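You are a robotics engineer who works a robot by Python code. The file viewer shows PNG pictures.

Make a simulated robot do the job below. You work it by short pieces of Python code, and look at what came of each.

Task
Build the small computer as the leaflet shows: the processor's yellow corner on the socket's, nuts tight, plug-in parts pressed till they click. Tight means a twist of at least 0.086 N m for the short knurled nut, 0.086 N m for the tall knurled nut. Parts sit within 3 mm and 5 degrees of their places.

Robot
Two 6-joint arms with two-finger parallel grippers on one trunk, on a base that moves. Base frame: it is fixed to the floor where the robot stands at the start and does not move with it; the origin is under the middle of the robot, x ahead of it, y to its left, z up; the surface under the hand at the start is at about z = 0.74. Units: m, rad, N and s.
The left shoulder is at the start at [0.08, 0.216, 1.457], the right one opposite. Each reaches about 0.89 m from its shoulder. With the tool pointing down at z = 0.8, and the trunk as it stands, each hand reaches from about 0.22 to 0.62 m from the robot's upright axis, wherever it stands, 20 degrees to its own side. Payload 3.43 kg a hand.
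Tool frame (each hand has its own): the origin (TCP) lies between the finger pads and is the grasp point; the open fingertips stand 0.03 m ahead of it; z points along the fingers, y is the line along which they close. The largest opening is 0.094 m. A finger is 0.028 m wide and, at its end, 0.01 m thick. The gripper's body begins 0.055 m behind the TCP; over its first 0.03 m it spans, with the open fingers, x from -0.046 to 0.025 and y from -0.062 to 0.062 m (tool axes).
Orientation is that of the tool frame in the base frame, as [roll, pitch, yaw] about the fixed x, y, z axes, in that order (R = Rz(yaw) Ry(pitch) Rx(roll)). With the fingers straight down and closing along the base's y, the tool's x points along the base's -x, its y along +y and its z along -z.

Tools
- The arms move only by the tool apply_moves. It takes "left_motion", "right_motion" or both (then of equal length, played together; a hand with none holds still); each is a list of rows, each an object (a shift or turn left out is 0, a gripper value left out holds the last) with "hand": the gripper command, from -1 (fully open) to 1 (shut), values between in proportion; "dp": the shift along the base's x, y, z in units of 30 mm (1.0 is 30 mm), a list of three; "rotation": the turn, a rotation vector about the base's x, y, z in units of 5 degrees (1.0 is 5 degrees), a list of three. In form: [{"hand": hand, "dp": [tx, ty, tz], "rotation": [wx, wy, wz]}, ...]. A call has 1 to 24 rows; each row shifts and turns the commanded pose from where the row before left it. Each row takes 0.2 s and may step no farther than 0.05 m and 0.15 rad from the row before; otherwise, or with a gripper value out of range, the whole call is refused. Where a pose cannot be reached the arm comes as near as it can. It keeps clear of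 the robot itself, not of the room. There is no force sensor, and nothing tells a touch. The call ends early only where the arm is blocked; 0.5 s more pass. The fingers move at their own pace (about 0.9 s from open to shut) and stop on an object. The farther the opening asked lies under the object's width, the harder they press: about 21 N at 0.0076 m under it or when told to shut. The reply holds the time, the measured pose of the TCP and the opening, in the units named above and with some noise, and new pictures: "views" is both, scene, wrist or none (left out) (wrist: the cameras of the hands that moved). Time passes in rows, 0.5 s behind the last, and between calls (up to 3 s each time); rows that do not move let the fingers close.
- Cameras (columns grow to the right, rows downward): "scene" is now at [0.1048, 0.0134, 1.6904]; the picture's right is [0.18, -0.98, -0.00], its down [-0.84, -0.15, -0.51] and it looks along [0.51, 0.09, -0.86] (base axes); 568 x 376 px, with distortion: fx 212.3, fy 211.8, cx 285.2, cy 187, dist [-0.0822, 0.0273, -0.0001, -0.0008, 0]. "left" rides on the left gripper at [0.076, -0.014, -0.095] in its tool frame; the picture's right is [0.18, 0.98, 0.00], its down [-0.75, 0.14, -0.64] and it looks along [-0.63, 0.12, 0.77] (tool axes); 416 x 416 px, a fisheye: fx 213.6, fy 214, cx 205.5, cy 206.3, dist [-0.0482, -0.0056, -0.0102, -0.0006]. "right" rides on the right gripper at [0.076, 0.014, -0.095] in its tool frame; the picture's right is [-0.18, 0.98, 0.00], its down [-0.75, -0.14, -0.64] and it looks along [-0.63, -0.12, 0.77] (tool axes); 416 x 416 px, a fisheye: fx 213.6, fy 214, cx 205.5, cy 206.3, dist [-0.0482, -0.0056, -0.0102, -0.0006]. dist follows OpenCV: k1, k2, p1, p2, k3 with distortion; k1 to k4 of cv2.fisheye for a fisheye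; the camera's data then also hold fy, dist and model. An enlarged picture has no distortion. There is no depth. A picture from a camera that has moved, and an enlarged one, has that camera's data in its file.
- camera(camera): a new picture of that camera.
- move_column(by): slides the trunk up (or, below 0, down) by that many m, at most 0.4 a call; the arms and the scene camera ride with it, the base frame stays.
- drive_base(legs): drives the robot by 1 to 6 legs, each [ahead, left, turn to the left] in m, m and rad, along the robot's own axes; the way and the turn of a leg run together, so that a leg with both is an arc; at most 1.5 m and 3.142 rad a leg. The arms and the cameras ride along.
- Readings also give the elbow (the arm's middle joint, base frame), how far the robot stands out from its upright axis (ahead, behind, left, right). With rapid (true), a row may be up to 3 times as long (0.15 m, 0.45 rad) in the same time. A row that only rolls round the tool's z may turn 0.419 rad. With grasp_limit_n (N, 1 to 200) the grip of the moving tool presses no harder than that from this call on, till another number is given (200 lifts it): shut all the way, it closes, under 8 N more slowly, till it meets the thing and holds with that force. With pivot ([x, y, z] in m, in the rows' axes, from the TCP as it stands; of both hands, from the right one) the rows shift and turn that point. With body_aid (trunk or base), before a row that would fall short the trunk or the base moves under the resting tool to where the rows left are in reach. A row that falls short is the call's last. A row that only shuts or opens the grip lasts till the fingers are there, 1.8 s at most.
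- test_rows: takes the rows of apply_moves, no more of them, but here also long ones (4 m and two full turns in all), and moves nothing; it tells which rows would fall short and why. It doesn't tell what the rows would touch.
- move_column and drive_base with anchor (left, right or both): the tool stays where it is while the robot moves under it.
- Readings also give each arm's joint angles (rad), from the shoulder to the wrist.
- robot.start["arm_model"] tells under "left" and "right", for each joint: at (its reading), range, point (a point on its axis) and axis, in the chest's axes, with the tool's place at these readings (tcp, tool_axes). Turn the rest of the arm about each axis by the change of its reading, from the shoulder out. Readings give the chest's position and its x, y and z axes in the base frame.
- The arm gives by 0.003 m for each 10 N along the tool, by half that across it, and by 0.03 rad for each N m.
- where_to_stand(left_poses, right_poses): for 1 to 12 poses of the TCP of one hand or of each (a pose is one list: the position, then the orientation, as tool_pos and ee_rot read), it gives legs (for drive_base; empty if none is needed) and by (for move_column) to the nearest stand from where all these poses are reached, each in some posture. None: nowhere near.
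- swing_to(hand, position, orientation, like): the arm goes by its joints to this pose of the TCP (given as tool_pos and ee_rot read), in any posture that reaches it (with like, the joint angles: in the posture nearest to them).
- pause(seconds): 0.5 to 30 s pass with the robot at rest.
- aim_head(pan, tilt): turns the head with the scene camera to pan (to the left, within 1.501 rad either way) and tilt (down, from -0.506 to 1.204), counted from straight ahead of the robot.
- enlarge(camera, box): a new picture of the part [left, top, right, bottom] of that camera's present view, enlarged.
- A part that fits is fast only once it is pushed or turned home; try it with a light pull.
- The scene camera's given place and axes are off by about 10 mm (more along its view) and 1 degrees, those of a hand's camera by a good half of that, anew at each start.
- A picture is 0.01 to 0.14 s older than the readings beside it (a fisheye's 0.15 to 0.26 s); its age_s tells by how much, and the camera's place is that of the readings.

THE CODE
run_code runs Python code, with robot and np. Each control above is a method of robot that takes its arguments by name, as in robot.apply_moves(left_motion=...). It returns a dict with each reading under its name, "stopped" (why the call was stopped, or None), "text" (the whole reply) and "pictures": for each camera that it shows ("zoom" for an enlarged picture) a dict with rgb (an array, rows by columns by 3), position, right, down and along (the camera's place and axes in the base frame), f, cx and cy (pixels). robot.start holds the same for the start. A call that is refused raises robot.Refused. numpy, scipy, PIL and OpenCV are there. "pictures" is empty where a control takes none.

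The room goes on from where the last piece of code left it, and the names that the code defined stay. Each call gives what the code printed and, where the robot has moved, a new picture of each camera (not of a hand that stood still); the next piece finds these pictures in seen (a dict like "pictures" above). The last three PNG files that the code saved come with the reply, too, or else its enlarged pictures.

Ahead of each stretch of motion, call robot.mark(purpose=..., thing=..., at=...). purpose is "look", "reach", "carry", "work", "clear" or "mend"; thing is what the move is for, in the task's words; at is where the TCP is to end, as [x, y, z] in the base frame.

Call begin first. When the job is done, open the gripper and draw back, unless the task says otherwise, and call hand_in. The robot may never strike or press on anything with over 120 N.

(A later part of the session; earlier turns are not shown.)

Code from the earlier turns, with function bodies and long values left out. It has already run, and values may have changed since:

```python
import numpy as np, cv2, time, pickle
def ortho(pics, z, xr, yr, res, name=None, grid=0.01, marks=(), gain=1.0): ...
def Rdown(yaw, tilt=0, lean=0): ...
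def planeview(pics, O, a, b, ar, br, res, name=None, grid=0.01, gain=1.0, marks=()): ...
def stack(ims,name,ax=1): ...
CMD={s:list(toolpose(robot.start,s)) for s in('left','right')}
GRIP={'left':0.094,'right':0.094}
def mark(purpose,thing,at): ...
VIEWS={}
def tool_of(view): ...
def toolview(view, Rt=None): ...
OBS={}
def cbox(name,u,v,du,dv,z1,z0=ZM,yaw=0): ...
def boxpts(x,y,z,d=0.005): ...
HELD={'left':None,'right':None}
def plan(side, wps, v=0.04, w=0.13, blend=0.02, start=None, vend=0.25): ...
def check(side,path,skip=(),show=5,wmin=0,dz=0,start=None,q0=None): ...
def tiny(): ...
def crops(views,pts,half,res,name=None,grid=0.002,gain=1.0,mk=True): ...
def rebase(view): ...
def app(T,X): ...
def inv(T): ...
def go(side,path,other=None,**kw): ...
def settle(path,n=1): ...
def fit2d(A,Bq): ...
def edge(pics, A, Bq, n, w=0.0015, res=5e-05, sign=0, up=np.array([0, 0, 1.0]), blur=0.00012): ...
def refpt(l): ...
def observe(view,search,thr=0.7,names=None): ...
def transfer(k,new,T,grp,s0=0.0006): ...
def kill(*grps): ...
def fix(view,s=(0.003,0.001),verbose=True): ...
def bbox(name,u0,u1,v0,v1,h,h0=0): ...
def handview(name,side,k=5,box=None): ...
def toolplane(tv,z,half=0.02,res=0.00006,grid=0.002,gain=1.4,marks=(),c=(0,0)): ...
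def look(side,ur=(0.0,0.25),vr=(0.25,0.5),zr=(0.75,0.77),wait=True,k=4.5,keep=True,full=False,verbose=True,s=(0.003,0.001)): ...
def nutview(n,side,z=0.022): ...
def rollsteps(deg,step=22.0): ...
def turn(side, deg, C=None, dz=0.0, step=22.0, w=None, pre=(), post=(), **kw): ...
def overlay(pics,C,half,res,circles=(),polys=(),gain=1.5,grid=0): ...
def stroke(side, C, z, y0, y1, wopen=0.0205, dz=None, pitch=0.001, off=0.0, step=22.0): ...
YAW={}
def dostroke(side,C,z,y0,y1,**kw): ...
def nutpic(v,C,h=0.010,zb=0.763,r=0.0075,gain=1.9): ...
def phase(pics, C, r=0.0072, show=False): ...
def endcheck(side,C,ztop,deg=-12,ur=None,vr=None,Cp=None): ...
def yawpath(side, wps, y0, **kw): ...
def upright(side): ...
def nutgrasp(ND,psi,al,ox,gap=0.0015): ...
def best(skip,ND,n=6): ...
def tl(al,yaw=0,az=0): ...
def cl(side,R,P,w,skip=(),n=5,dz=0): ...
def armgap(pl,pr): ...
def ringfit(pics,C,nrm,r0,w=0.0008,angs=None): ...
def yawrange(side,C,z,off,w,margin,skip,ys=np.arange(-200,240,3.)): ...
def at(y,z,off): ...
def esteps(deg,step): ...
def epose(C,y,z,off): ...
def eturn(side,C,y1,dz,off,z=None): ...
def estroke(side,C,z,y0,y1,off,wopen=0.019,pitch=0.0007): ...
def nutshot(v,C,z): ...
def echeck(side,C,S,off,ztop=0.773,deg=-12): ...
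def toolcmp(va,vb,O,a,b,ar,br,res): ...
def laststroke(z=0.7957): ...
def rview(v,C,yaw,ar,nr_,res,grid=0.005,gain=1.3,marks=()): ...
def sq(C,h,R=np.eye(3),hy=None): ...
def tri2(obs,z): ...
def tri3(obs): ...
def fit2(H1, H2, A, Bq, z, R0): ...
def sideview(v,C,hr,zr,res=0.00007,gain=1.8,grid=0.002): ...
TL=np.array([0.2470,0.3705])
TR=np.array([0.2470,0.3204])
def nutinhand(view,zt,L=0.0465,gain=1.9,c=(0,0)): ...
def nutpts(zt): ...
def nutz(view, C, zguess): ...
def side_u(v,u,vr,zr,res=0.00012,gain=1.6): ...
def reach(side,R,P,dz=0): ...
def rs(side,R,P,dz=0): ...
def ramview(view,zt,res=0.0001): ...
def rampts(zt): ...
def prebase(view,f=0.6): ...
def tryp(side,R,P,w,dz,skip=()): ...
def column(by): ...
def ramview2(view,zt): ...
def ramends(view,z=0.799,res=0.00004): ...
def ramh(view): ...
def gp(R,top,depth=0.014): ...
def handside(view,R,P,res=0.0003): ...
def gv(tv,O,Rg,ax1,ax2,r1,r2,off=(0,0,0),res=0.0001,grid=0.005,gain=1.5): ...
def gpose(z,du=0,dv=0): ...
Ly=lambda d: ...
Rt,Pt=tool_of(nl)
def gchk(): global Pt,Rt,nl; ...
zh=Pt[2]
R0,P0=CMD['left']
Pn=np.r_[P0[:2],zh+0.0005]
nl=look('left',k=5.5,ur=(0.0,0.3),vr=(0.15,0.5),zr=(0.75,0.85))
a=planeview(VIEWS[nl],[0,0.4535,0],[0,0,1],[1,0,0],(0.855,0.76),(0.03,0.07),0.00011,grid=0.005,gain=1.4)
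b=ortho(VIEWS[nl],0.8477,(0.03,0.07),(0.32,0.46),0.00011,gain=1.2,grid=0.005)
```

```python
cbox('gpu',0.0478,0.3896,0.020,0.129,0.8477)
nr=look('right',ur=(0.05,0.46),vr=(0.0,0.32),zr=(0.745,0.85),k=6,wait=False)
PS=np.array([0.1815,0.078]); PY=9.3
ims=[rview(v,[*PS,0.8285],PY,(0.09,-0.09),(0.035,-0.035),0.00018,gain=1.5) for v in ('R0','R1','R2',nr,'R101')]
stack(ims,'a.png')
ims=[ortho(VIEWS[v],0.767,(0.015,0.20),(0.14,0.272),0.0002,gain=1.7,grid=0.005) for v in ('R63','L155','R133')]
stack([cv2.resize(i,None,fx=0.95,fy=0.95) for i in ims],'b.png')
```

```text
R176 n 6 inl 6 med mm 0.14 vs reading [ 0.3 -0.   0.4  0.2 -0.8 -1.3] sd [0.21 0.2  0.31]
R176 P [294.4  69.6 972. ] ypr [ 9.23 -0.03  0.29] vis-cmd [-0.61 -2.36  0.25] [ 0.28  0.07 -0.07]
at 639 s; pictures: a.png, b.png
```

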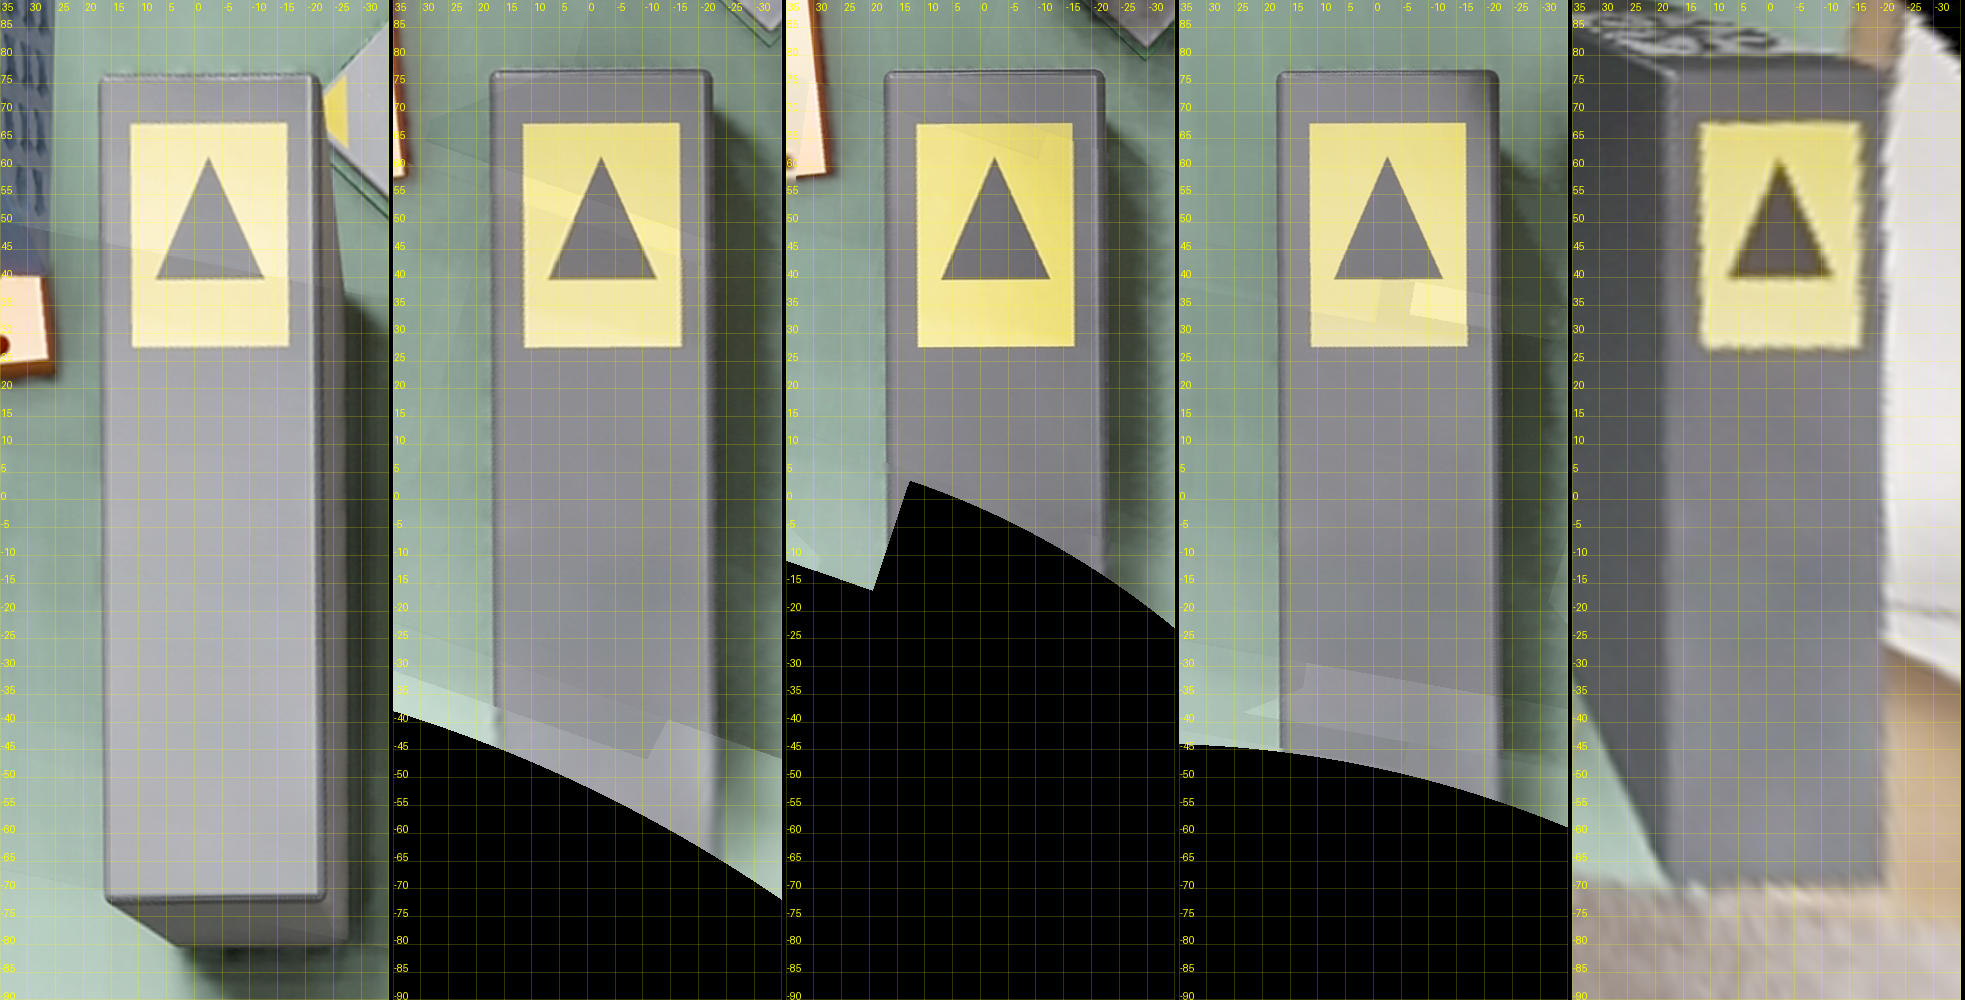

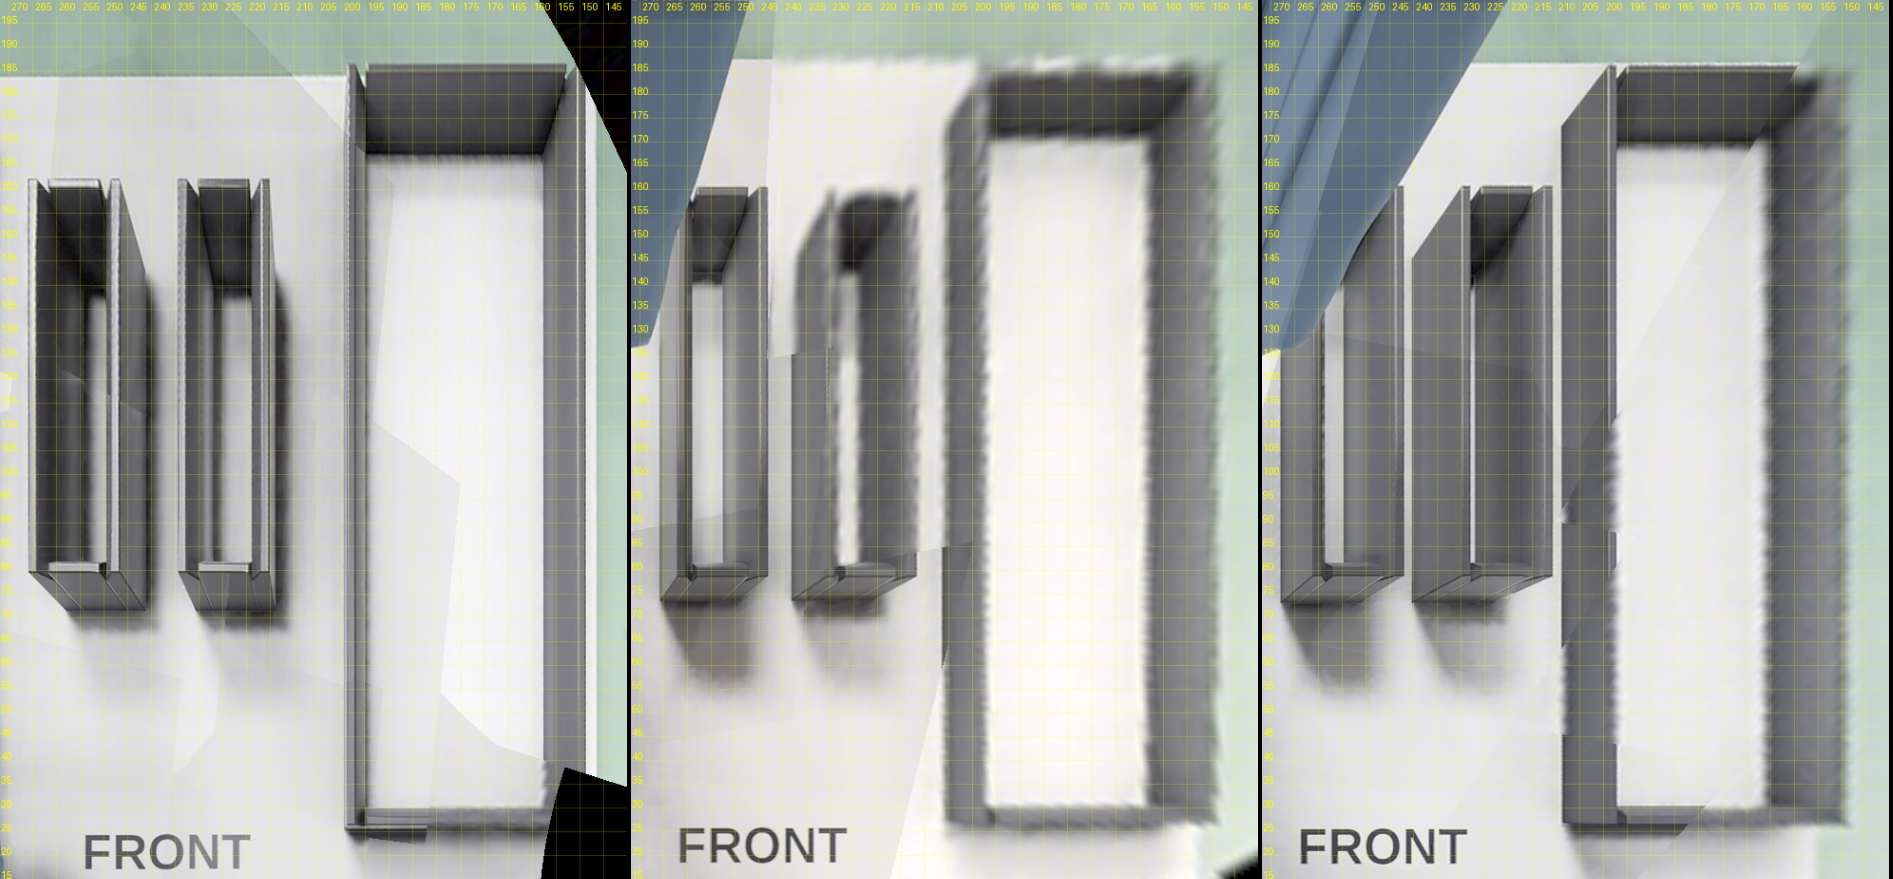

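```python
PS=np.array([0.18405,0.07604]); PY=9.7; ZP=0.8287
pts=[np.array([u,v,0.767]) for u in (0.186,0.026) for v in (0.1997,0.1497)]
vs=['R63','R65','R59','R61','R74','R101']
crops(vs,pts,0.008,0.00007,'a.png',grid=0.002,gain=1.6)
pts=[np.array([u,v,0.7735]) for u in (0.156,0.0765) for v in (0.2542,0.2242)]
crops(['R63','R78','L155','R133','R110'],pts,0.012,0.00009,'b.png',grid=0.002,gain=1.6)
```

```text
at 639 s; pictures: a.png, b.png
```

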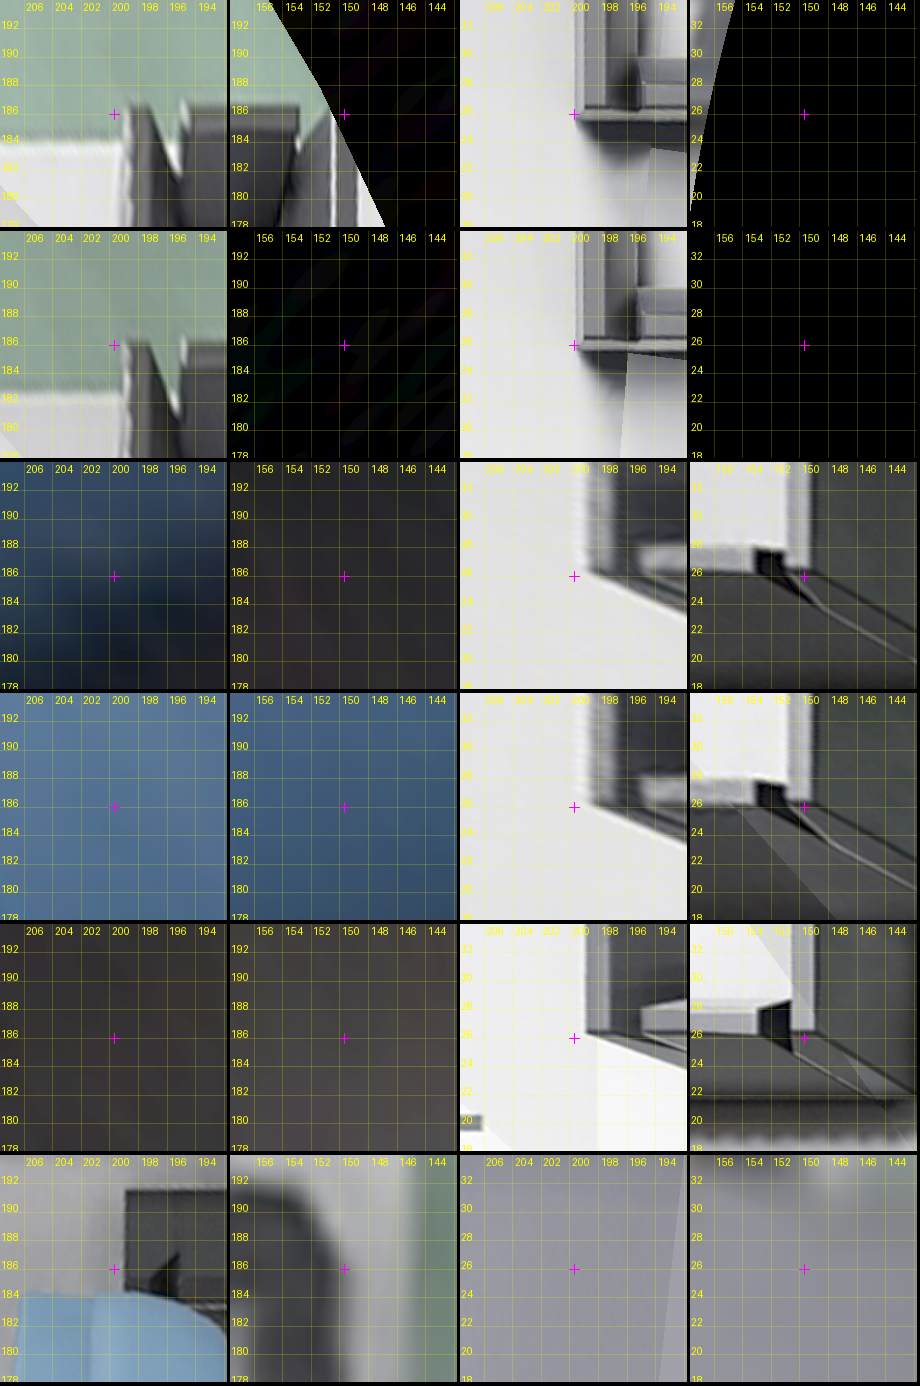

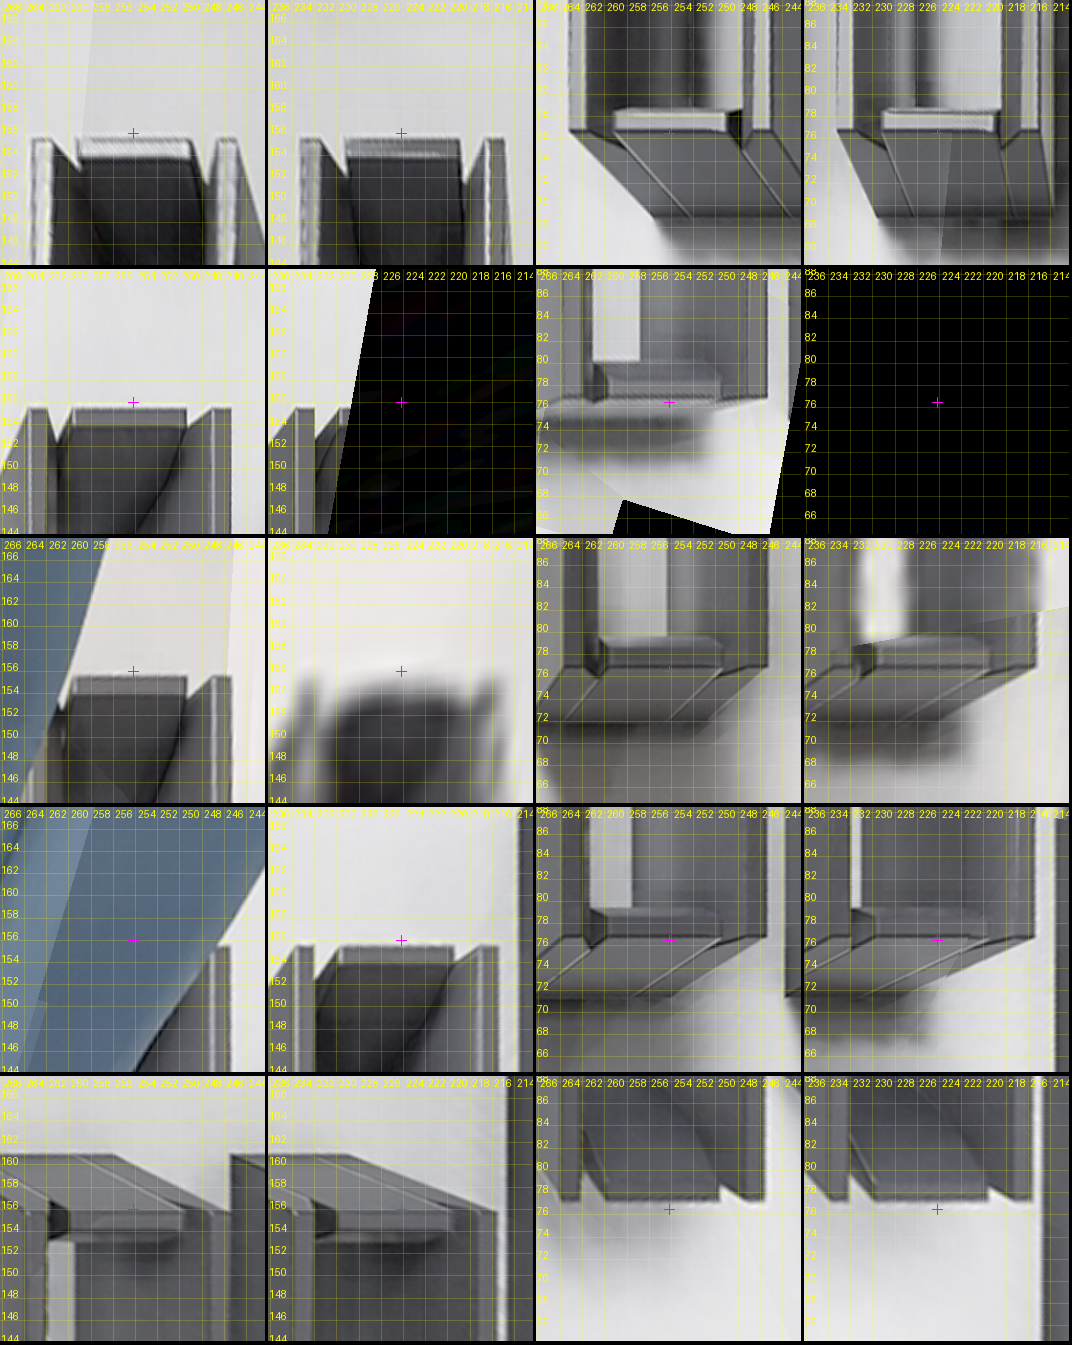

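```python
PF=np.array([0.1063,0.1740]); DFL=np.array([0.1163,0.2545]); DFR=np.array([0.1163,0.22445])
AL=np.array([0.247,0.262]); AR=np.array([0.247,0.212])
ims=[sideview(v,[*A,0],0.012,(0.738,0.828),res=0.0001,gain=1.9) for v,A in (('R106',AL),('R107',AL),('L141',AL),('R118',AL),('R107',AR),('R93',AR),('R93',AL))]
stack(ims,'a.png')
pts=[np.array([0.078,0.439,0.80]),np.array([0.120,0.439,0.80])]
rows=crops(['L103','L175','R129','R88','L108','R127'],pts,0.009,0.00007,grid=0.002,gain=1.2)
stack([np.concatenate(rows[i:i+3],1) for i in (0,3)],'b.png',0)
```

```text
at 639 s; pictures: a.png, b.png
```

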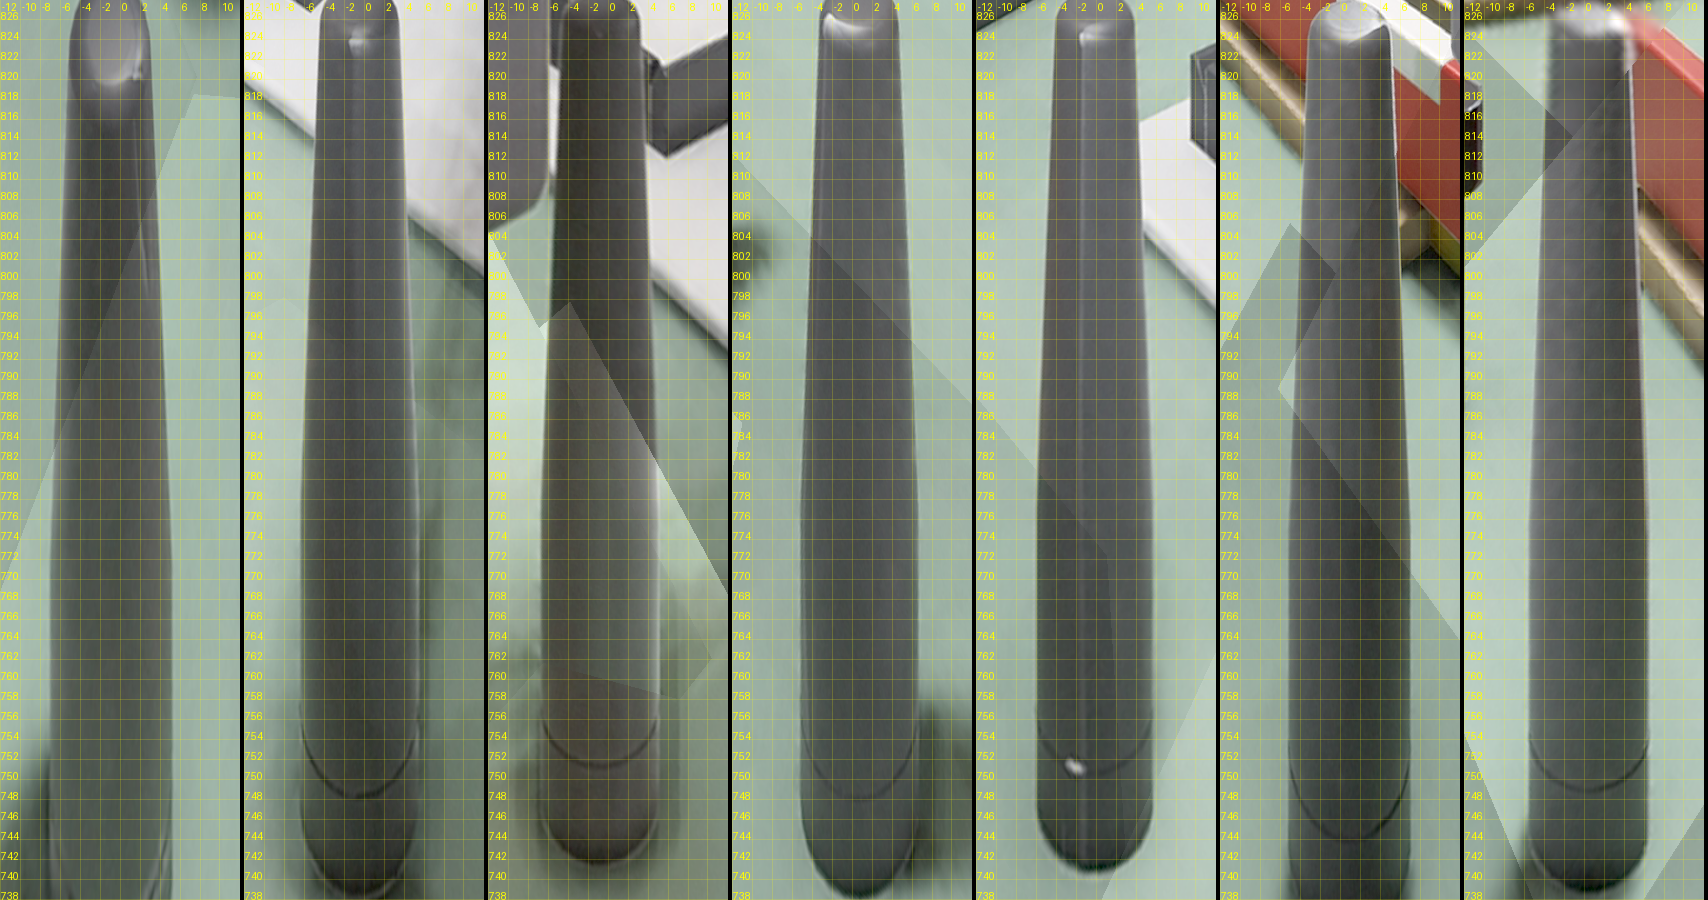

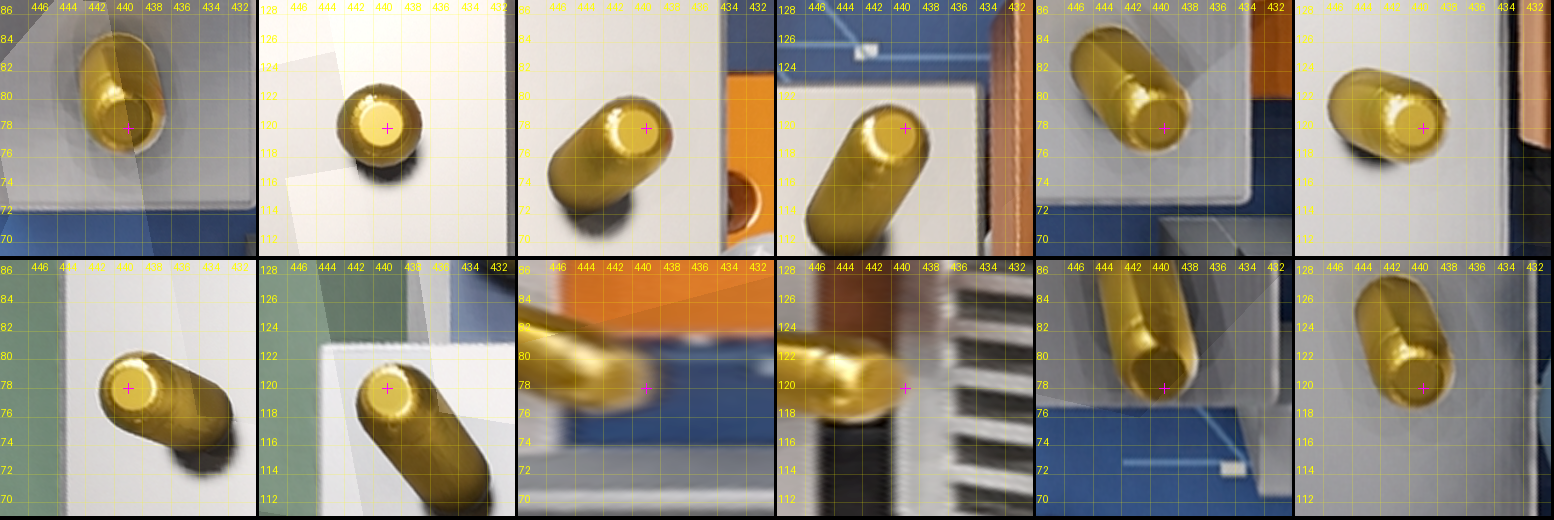

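```python
P1_=tri2([('L103',(78.6,439.0)),('L175',(77.7,439.6)),('R129',(78.5,439.4)),('R88',(77.9,438.7)),('R127',(79.0,439.2))],0.80)
P2_=tri2([('L103',(120.4,439.4)),('L175',(119.7,439.9)),('R129',(120.3,439.7)),('R88',(119.9,439.0)),('R127',(120.6,439.5))],0.80)
pts=[np.array([0.247,0.2612,0.827]),np.array([0.247,0.2112,0.827])]
rows=crops(['R106','R107','R118','R93','L141','R176'],pts,0.009,0.00007,grid=0.002,gain=1.9)
stack([np.concatenate(rows[i:i+3],1) for i in (0,3)],'b.png',0)
```

```text
[ 78.12 439.07 798.95] res [np.float64(0.15), np.float64(0.13), np.float64(0.08), np.float64(0.14), np.float64(0.07)]
[120.29 439.42 799.23] res [np.float64(0.12), np.float64(0.18), np.float64(0.1), np.float64(0.11), np.float64(0.08)]
at 639 s; pictures: b.png
```

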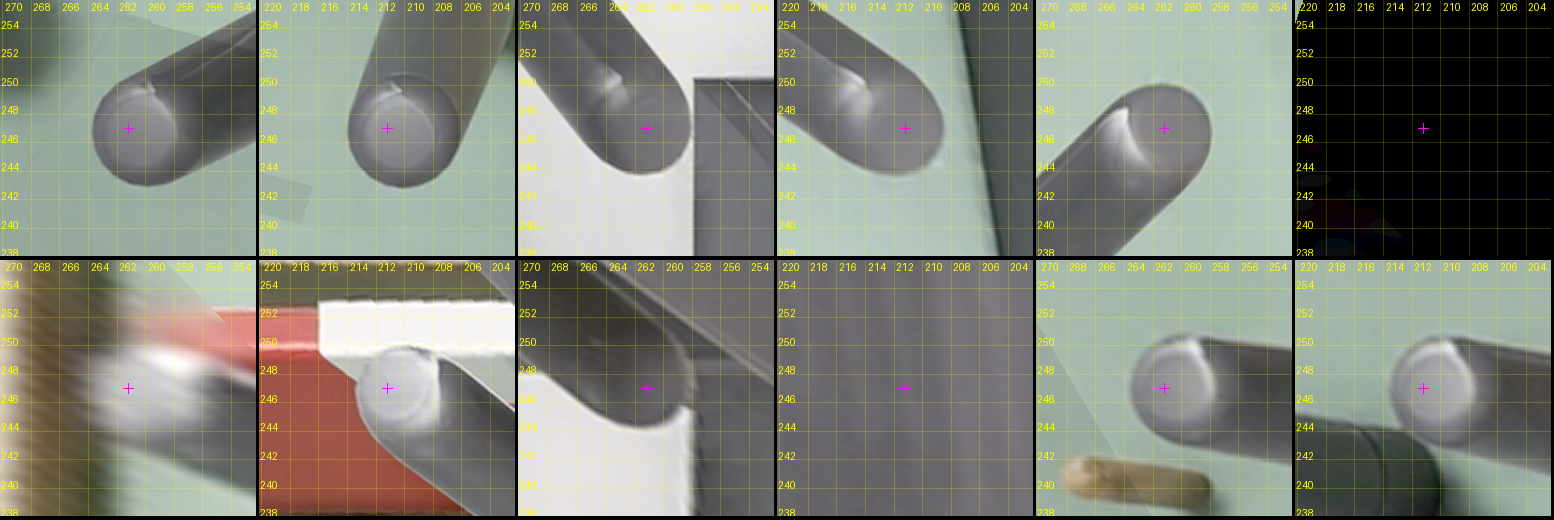

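```python
AL=np.array([0.2468,0.2607]); AR=np.array([0.2468,0.2105]); ZA=0.8268
for n,A in(('antL',AL),('antR',AR)): cbox(n,*A,0.012,0.012,ZA)
cbox('psu',*PS,0.150,0.040,ZP,yaw=PY); cbox('post1',*P1_[:2],0.006,0.006,0.7992); cbox('post2',*P2_[:2],0.006,0.006,0.7992)
rebase(nl); rebase(nr)
R0,P0=CMD['left']; ag=np.array([AL[0],AL[1]+0.002,0.7938])
pl=settle(plan('left',[dict(P=P0+[0,0.006,0.040],v=0.02,b=0.014),dict(P=[0.15,0.34,0.895],R=Rdown(-90,8),w=0.032,b=0.03),dict(P=[ag[0],ag[1]+0.004,0.878],R=Rdown(-90),b=0.025),dict(P=ag+[0,0,0.03],v=0.025,b=0.01),dict(P=ag,v=0.016)],v=0.035))
m1=check('left',pl,show=6)
pg=np.array([*PS,ZP+0.0108])
pr=settle(plan('right',[dict(P=[PS[0]+0.008,PS[1],0.888],R=Rdown(PY),w=0.062,b=0.018),dict(P=pg,v=0.014)],v=0.03))
m=check('right',pr,show=5)
pr2=[(CMD['right'][1],CMD['right'][0],GRIP['right'])]*max(0,len(pl)-len(pr))+pr
g=armgap(pl,pr2)
if min(m,m1)>0.005 and g>0.04:
    mark('reach','power supply and antenna',pg)
    go('left',pl,other=pr2); YAW['left']=-90; YAW['right']=PY
    nl=look('left',ur=(0.03,0.40),vr=(0.1,0.40),zr=(0.745,0.83),k=5)
    nr=look('right',ur=(0.0,0.3),vr=(0.0,0.28),zr=(0.745,0.83),k=5,wait=False)
    Rt,Pt=tool_of(nl); Rr_,Pr_=tool_of(nr)
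    a=toolplane(toolview(nl),Pt[2]-0.7468,0.022,0.00007,gain=1.8)
    b=planeview(toolview(nr),[0,0,Pr_[2]-ZP],[1,0,0],[0,1,0],(-0.06,0.085),(0.035,-0.035),0.00018,grid=0.005,gain=1.5)
    stack([a,b],'a.png')
else: tiny()
```

```text
rebase left P [ 48.2 391.2 864.2] ypr [-89.87  19.6    0.26] shift mm [0.2 1.  0.6] deg [-0.05 -0.24  0.07]
rebase right P [294.4  69.6 972. ] ypr [ 9.23 -0.03  0.29] shift mm [-0.6 -2.4  0.2] deg [ 0.28  0.07 -0.07]
rows 16 unreached [] q end [-0.46  0.55  0.    0.88  0.   -1.44 -1.11] min q4 0.88 min q6 -1.92
 clear: ['f-/gpu 7.4@0', 'f+/gpu 8.5@0', 'f+/antL 9.0@10', 'f-/antL 10.0@10', 'f+/table 16.8@14', 'f-/table 16.8@14']
rows 11 unreached [] q end [-0.02  0.16  0.    1.62 -0.   -1.78 -0.15] min q4 1.49 min q6 -2.01
 clear: ['f+/psu 10.5@7', 'f-/psu 11.0@9', 'f-/leaf3 44.9@2', 'f-/leaf2 47.8@2', 'f-/leaf1 50.5@9']
arm gap 85 mm at row 11
left P=[245.5 260.5 794.6] ypr=[-90.21  -0.17  -0.38] w=32.6 | meas-cmd mm [-1.3 -2.2  0.8] deg [ 0.17  0.38 -0.21] | q=[-0.47  0.56  0.    0.88  0.   -1.44 -1.11]
right P=[184.7  76.  838.9] ypr=[ 9.95 -0.06 -0.32] w=62.3 | meas-cmd mm [ 0.6 -0.1 -0.6] deg [-0.33  0.    0.25] | q=[-0.02  0.16  0.    1.62 -0.   -1.78 -0.15]
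L177 n 5 inl 5 med mm 0.04 vs reading [ 1.7  0.1 -0.  -0.2 -0.4  0.4] sd [0.15 0.18 0.25]
L177 P [247.2 261.1 793.5] ypr [-90.16  -0.12  -0.37] vis-cmd [ 0.36 -1.63 -0.31] [ 0.12  0.37 -0.16]
R178 n 2 inl 2 med mm 0.10 vs reading [ 0.2  0.2  0.1  0.  -0.1  0.1] sd [0.44 0.18 0.41]
R178 P [184.5  76.7 838.9] ypr [ 9.96  0.03 -0.27] vis-cmd [ 0.45  0.64 -0.63] [-0.26 -0.08  0.26]
at 642 s; pictures: scene, right, left, a.png
```

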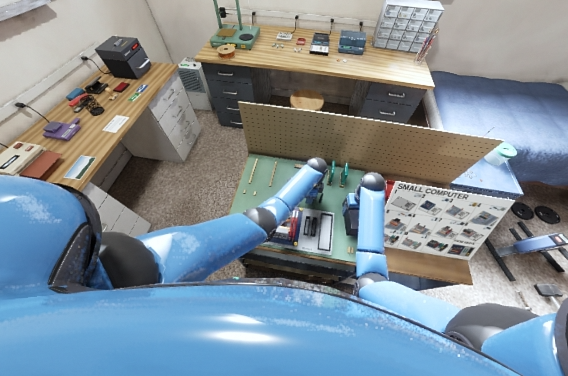

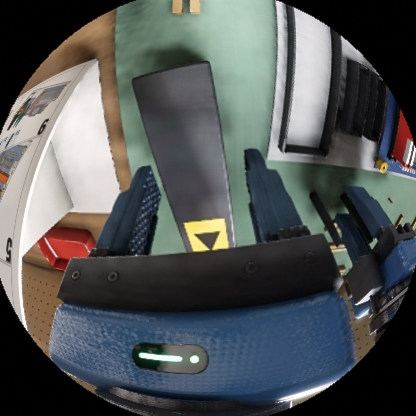

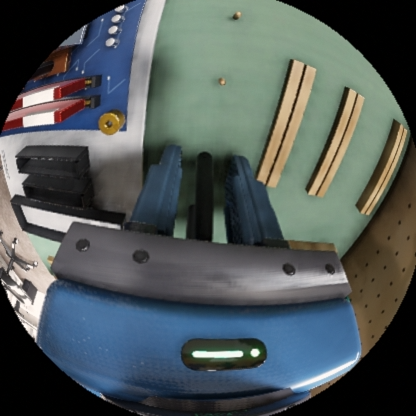

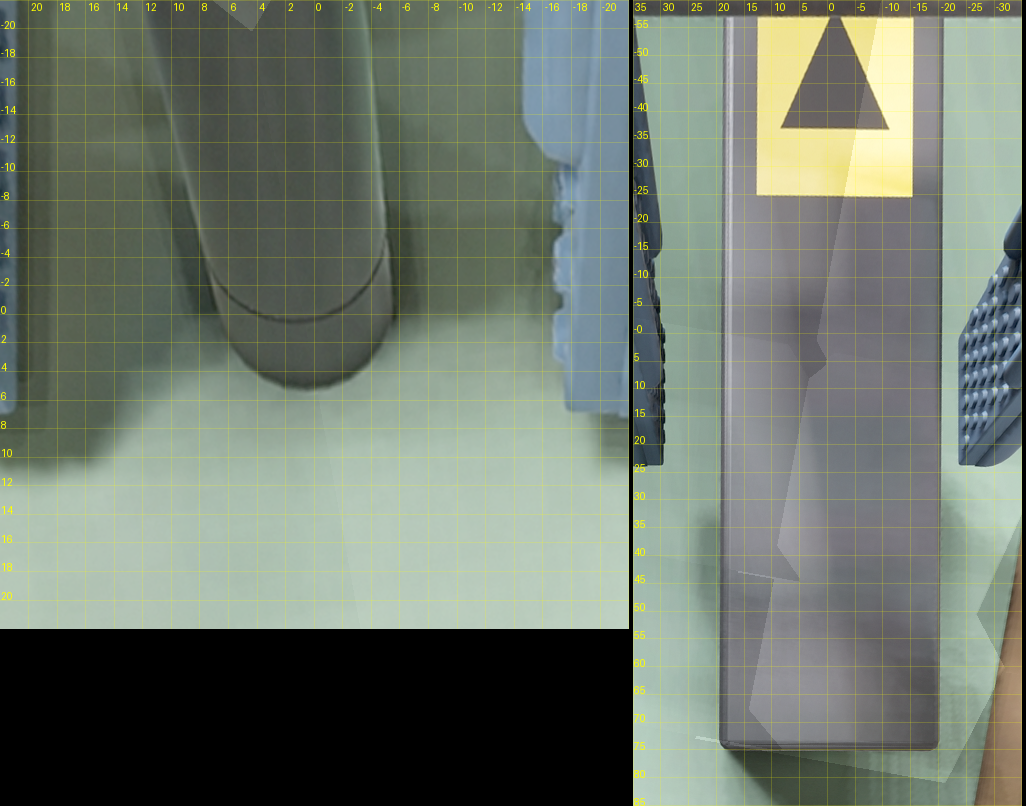

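```python
kill('psu*')
Rl,Pl=CMD['left']; Rr,Pr=CMD['right']; Pl2=Pl+[0.0003,0.0012,0]; Pr2=Pr+[0,-0.0003,0]
go('left',[(Pl2,Rl,0.020),(Pl2,Rl,0.0)],other=[(Pr2,Rr,0.050),(Pr2,Rr,0.0)])
nl=look('left',ur=(0.03,0.40),vr=(0.1,0.40),zr=(0.745,0.83),k=5)
nr=look('right',ur=(0.0,0.3),vr=(0.0,0.28),zr=(0.745,0.83),k=5,wait=False)
Rt,Pt=tool_of(nl); Rr_,Pr_=tool_of(nr); za=Pt[2]-0.7468; zp=Pr_[2]-ZP; print(za,zp)
a=toolplane(toolview(nl),za,0.014,0.00005,gain=1.8)
b=planeview(toolview(nr),[0,0,zp],[1,0,0],[0,1,0],(-0.06,0.085),(0.035,-0.035),0.00018,grid=0.005,gain=1.5)
stack([a,b],'a.png')
```

```text
left P=[247.1 260.5 793.8] ypr=[-90.21  -0.17  -0.38] w=10.3 | meas-cmd mm [ 0.  -3.4  0. ] deg [ 0.17  0.38 -0.21] | q=[-0.46  0.56  0.    0.87  0.   -1.44 -1.11]
right P=[184.   77.1 839.8] ypr=[ 9.78 -0.11 -0.09] w=40.3 | meas-cmd mm [-0.   1.4  0.3] deg [-0.11  0.1   0.08] | q=[-0.02  0.16  0.    1.62 -0.   -1.78 -0.15]
L179 n 5 inl 5 med mm 0.05 vs reading [ 1.7  0.9 -0.2  0.1 -0.4 -0.1] sd [0.16 0.18 0.25]
L179 P [248.  262.1 793.5] ypr [-90.17  -0.1   -0.35] vis-cmd [ 0.92 -1.76 -0.35] [ 0.1   0.35 -0.17]
R180 n 1 inl 1 med mm 0.06 vs reading [ 0.2 -0.1  0.1 -0.1 -0.1 -0.1] sd [0.38 0.34 0.54]
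R180 P [184.   76.  840.1] ypr [ 9.85 -0.04 -0.1 ] vis-cmd [-0.06  0.31  0.56] [-0.1   0.02  0.15]
0.04665134489745204 0.01135514404873117
at 644 s; pictures: scene, right, left, a.png
```

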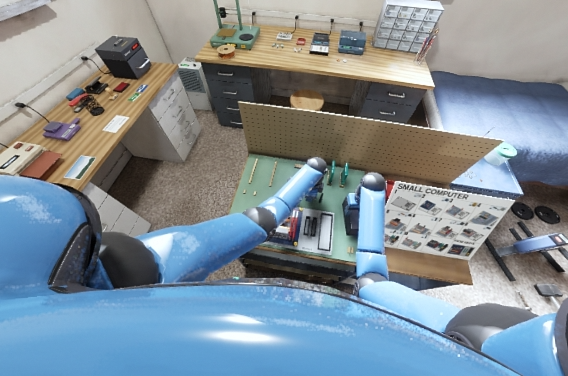

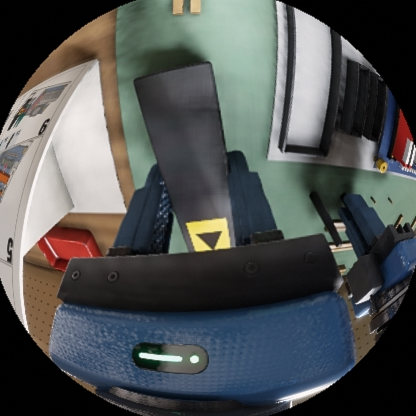

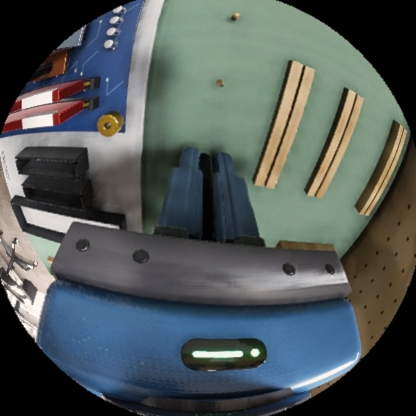

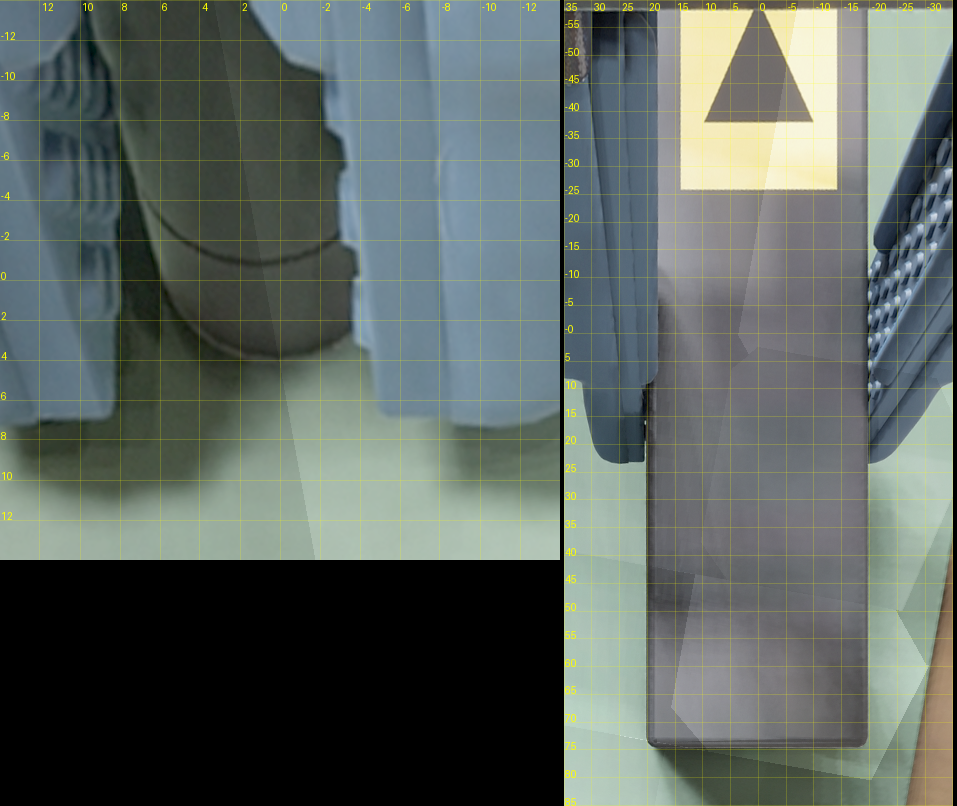

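```python
rebase(nl); prebase(nr,0.5); OBS.pop('antL'); OBS.pop('psu')
cbox('pegL',*AL,0.005,0.005,0.766)
for i,A in enumerate((TL,TR)): cbox('pegT%d'%i,*A,0.005,0.005,0.766)
def antpts(c,zb): return np.vstack([boxpts((c[0]-0.0055,c[0]+0.0055),(c[1]-0.0055,c[1]+0.0055),(zb-0.03,zb),0.004),boxpts((c[0]-0.004,c[0]+0.004),(c[1]-0.004,c[1]+0.004),(zb-0.08,zb-0.03),0.004)])
AB=np.array([-0.0020,0.0002,0.0467]); HELD['left']=antpts(AB,AB[2])
HELD['right']=boxpts((-0.0755,0.0745),(-0.0197,0.0203),(0.0108,0.0928),0.005)
Rl,Pl=CMD['left']; waitL=np.array([0.185,0.485,0.868])
pl=settle(plan('left',[dict(P=Pl+[0,0,0.036],v=0.018,b=0.008),dict(P=[0.240,0.32,0.862],b=0.03),dict(P=[0.215,0.44,0.868],b=0.03),dict(P=waitL,R=Rdown(-90))],v=0.04))
m1=check('left',pl,show=5,wmin=0.0103,skip=('table','pegL'))
Rr,Pr=CMD['right']; PB=np.array([-0.0005,0.0003,0.0928]); Rq=Rdown(180)
def ppose(z): return np.r_[PF,z]-Rq@PB
pr=settle(yawpath('right',[dict(P=Pr+[0,0,0.014],y=PY+1,v=0.012,b=0.007),dict(P=[0.168,0.108,0.878],y=48,b=0.015),dict(P=[0.138,0.145,0.882],y=115,b=0.015),dict(P=ppose(0.783)+[0.002,-0.002,0],y=177,b=0.008),dict(P=ppose(0.7715),y=180,v=0.008)],PY,v=0.03,w=0.14))
m=check('right',pr,show=6,wmin=0.04,skip=('table',))
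g=armgap([(p,r,0.011) for p,r,w in pl],[(p,r,0.04) for p,r,w in pr])
tiny()
```

```text
rebase left P [248.  262.1 793.5] ypr [-90.17  -0.1   -0.35] shift mm [ 0.9 -1.8 -0.3] deg [ 0.1   0.35 -0.17]
rows 11 unreached [] q end [-0.04  0.18  0.    1.69  0.   -1.87 -1.53] min q4 0.90 min q6 -1.87
 clear: ['f+/antR 28.3@0', 'f-/antR 28.4@0', 'f+/rrF 29.3@0', 'body/antR 30.6@0', 'rail/antR 32.8@0']
rows 26 unreached [] q end [-0.3   0.    0.    1.89 -0.   -1.89 -2.84] min q4 1.64 min q6 -1.94
 clear: ['held/frP 4.3@24', 'held/frR 12.8@18', 'held/tray 18.8@24', 'held/frL 27.0@15', 'held/antR 45.9@9', 'arm/leaf3 58.3@0']
arm gap 79 mm at row 2
at 644 s; pictures: t.png
```

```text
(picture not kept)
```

```python
pr=yawpath('right',[dict(P=Pr+[0,0,0.014],y=PY+3,v=0.014,b=0.007),dict(P=[0.168,0.108,0.878],y=48,b=0.015),dict(P=[0.138,0.145,0.882],y=115,b=0.015),dict(P=ppose(0.783)+[0.002,-0.002,0],y=176,b=0.008),dict(P=ppose(0.7715),y=180,v=0.009)],PY,v=0.03,w=0.147)
m=check('right',pr,show=4,wmin=0.04,skip=('table',))
mark('carry','power supply',ppose(0.7715))
go('right',pr,other=pl); YAW['right']=180
nr=look('right',ur=(0.0,0.3),vr=(0.1,0.45),k=5); Rr_,Pr_=tool_of(nr)
PEs=[PB+[s*0.075,0,0] for s in (1,-1)]
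for e in PEs: print(np.round((Pr_+Rr_@e)*1000,2))
def psuview(v):
    tv=toolview(v)
    return [planeview(tv,[0,0,0.0108],[1,0,0],[0,1,0],(-0.06,0.085),(0.035,-0.035),0.00018,grid=0.005,gain=1.5),ortho(VIEWS[v],0.767,(0.10,0.20),(0.14,0.21),0.00013,grid=0.005,gain=1.6)]
stack(psuview(nr),'a.png')
```

```text
rows 24 unreached [] q end [-0.3   0.    0.    1.89 -0.   -1.89 -2.84] min q4 1.64 min q6 -1.94
 clear: ['held/frP 4.3@23', 'held/frR 12.6@17', 'held/tray 18.8@23', 'held/frL 26.9@15']
right P=[105.7 174.3 864.2] ypr=[-179.93    0.23   -0.03] w=40.3 | meas-cmd mm [-1.1 -0.  -0.1] deg [0.03 0.23 0.07] | q=[-0.3   0.    0.    1.89  0.   -1.89 -2.84]
left P=[183.3 483.2 868.1] ypr=[-89.64  -0.06  -0.03] w=10.3 | meas-cmd mm [-1.7 -1.8  0.1] deg [0.06 0.03 0.36] | q=[-0.04  0.17  0.    1.7   0.   -1.87 -1.53]
R181 n 4 inl 4 med mm 0.04 vs reading [ 0.8  0.7  0.1  0.5 -0.5 -0.4] sd [0.23 0.24 0.25]
R181 P [107.  174.9 864. ] ypr [-179.98    0.16   -0.15] vis-cmd [ 0.22  0.64 -0.33] [0.15 0.16 0.02]
[181.26 174.91 770.96]
[ 31.26 174.86 771.38]
at 650 s; pictures: scene, right, left, a.png
```

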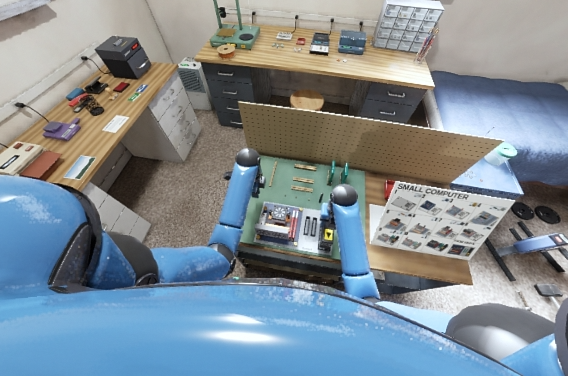

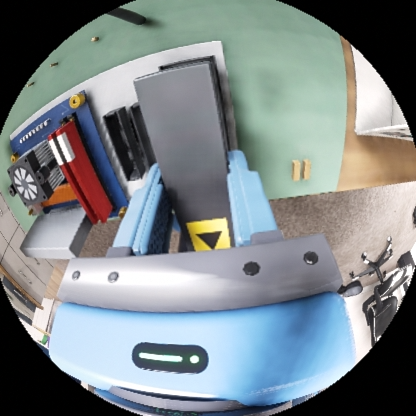

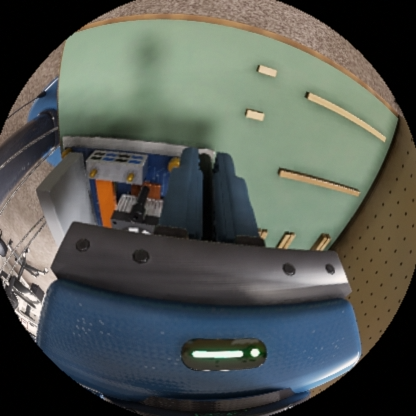

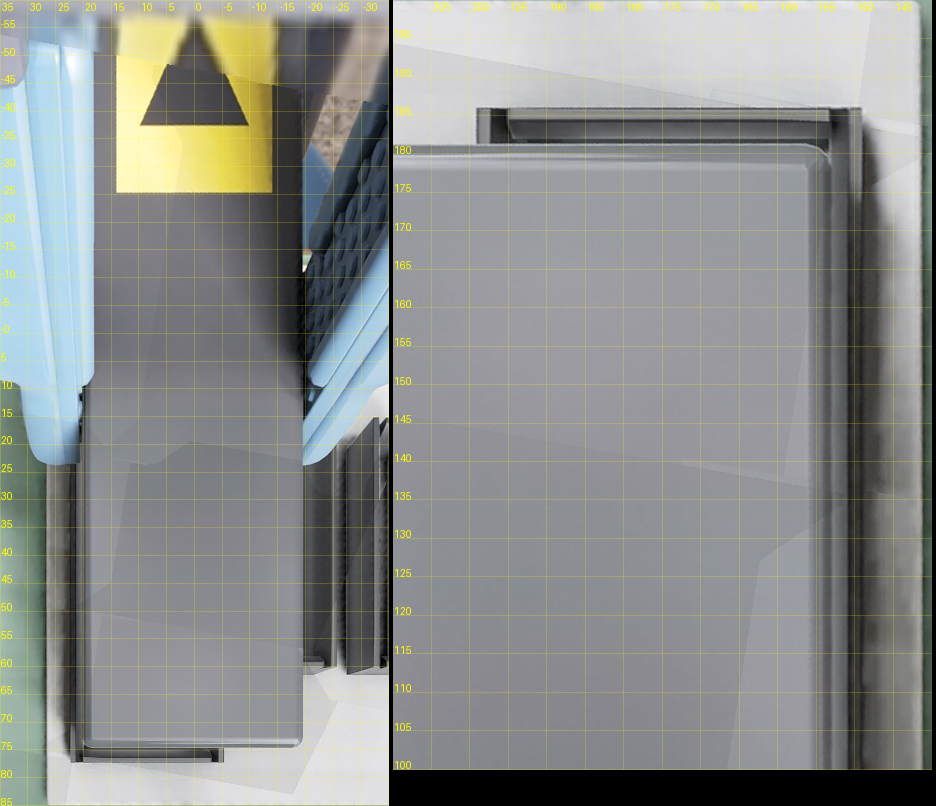

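```python
prebase(nr,0.8)
go('right',settle(plan('right',[dict(P=ppose(0.768),R=Rq,v=0.003,b=0.001),dict(P=ppose(0.7510),v=0.005)])))
nr=look('right',ur=(0.0,0.3),vr=(0.1,0.45),k=5); Rr_,Pr_=tool_of(nr)
for e in PEs: print(np.round((Pr_+Rr_@e)*1000,2))
stack(psuview(nr),'a.png')
```

```text
right P=[106.7 173.8 845.6] ypr=[-179.88   -0.06   -0.03] w=40.1 | meas-cmd mm [-0.1 -0.5  1.8] deg [ 0.03 -0.06  0.12] | q=[-0.3  -0.01  0.    1.84  0.   -1.83 -2.84]
R182 n 3 inl 3 med mm 0.05 vs reading [ 0.6  0.3 -0.   0.2 -0.3 -1. ] sd [0.22 0.24 0.25]
R182 P [107.6 174.2 845.4] ypr [-179.96   -0.03   -0.11] vis-cmd [ 0.75 -0.12  1.63] [ 0.11 -0.03  0.04]
[182.11 174.1  752.67]
[ 32.11 174.01 752.59]
at 652 s; pictures: scene, right, a.png
```

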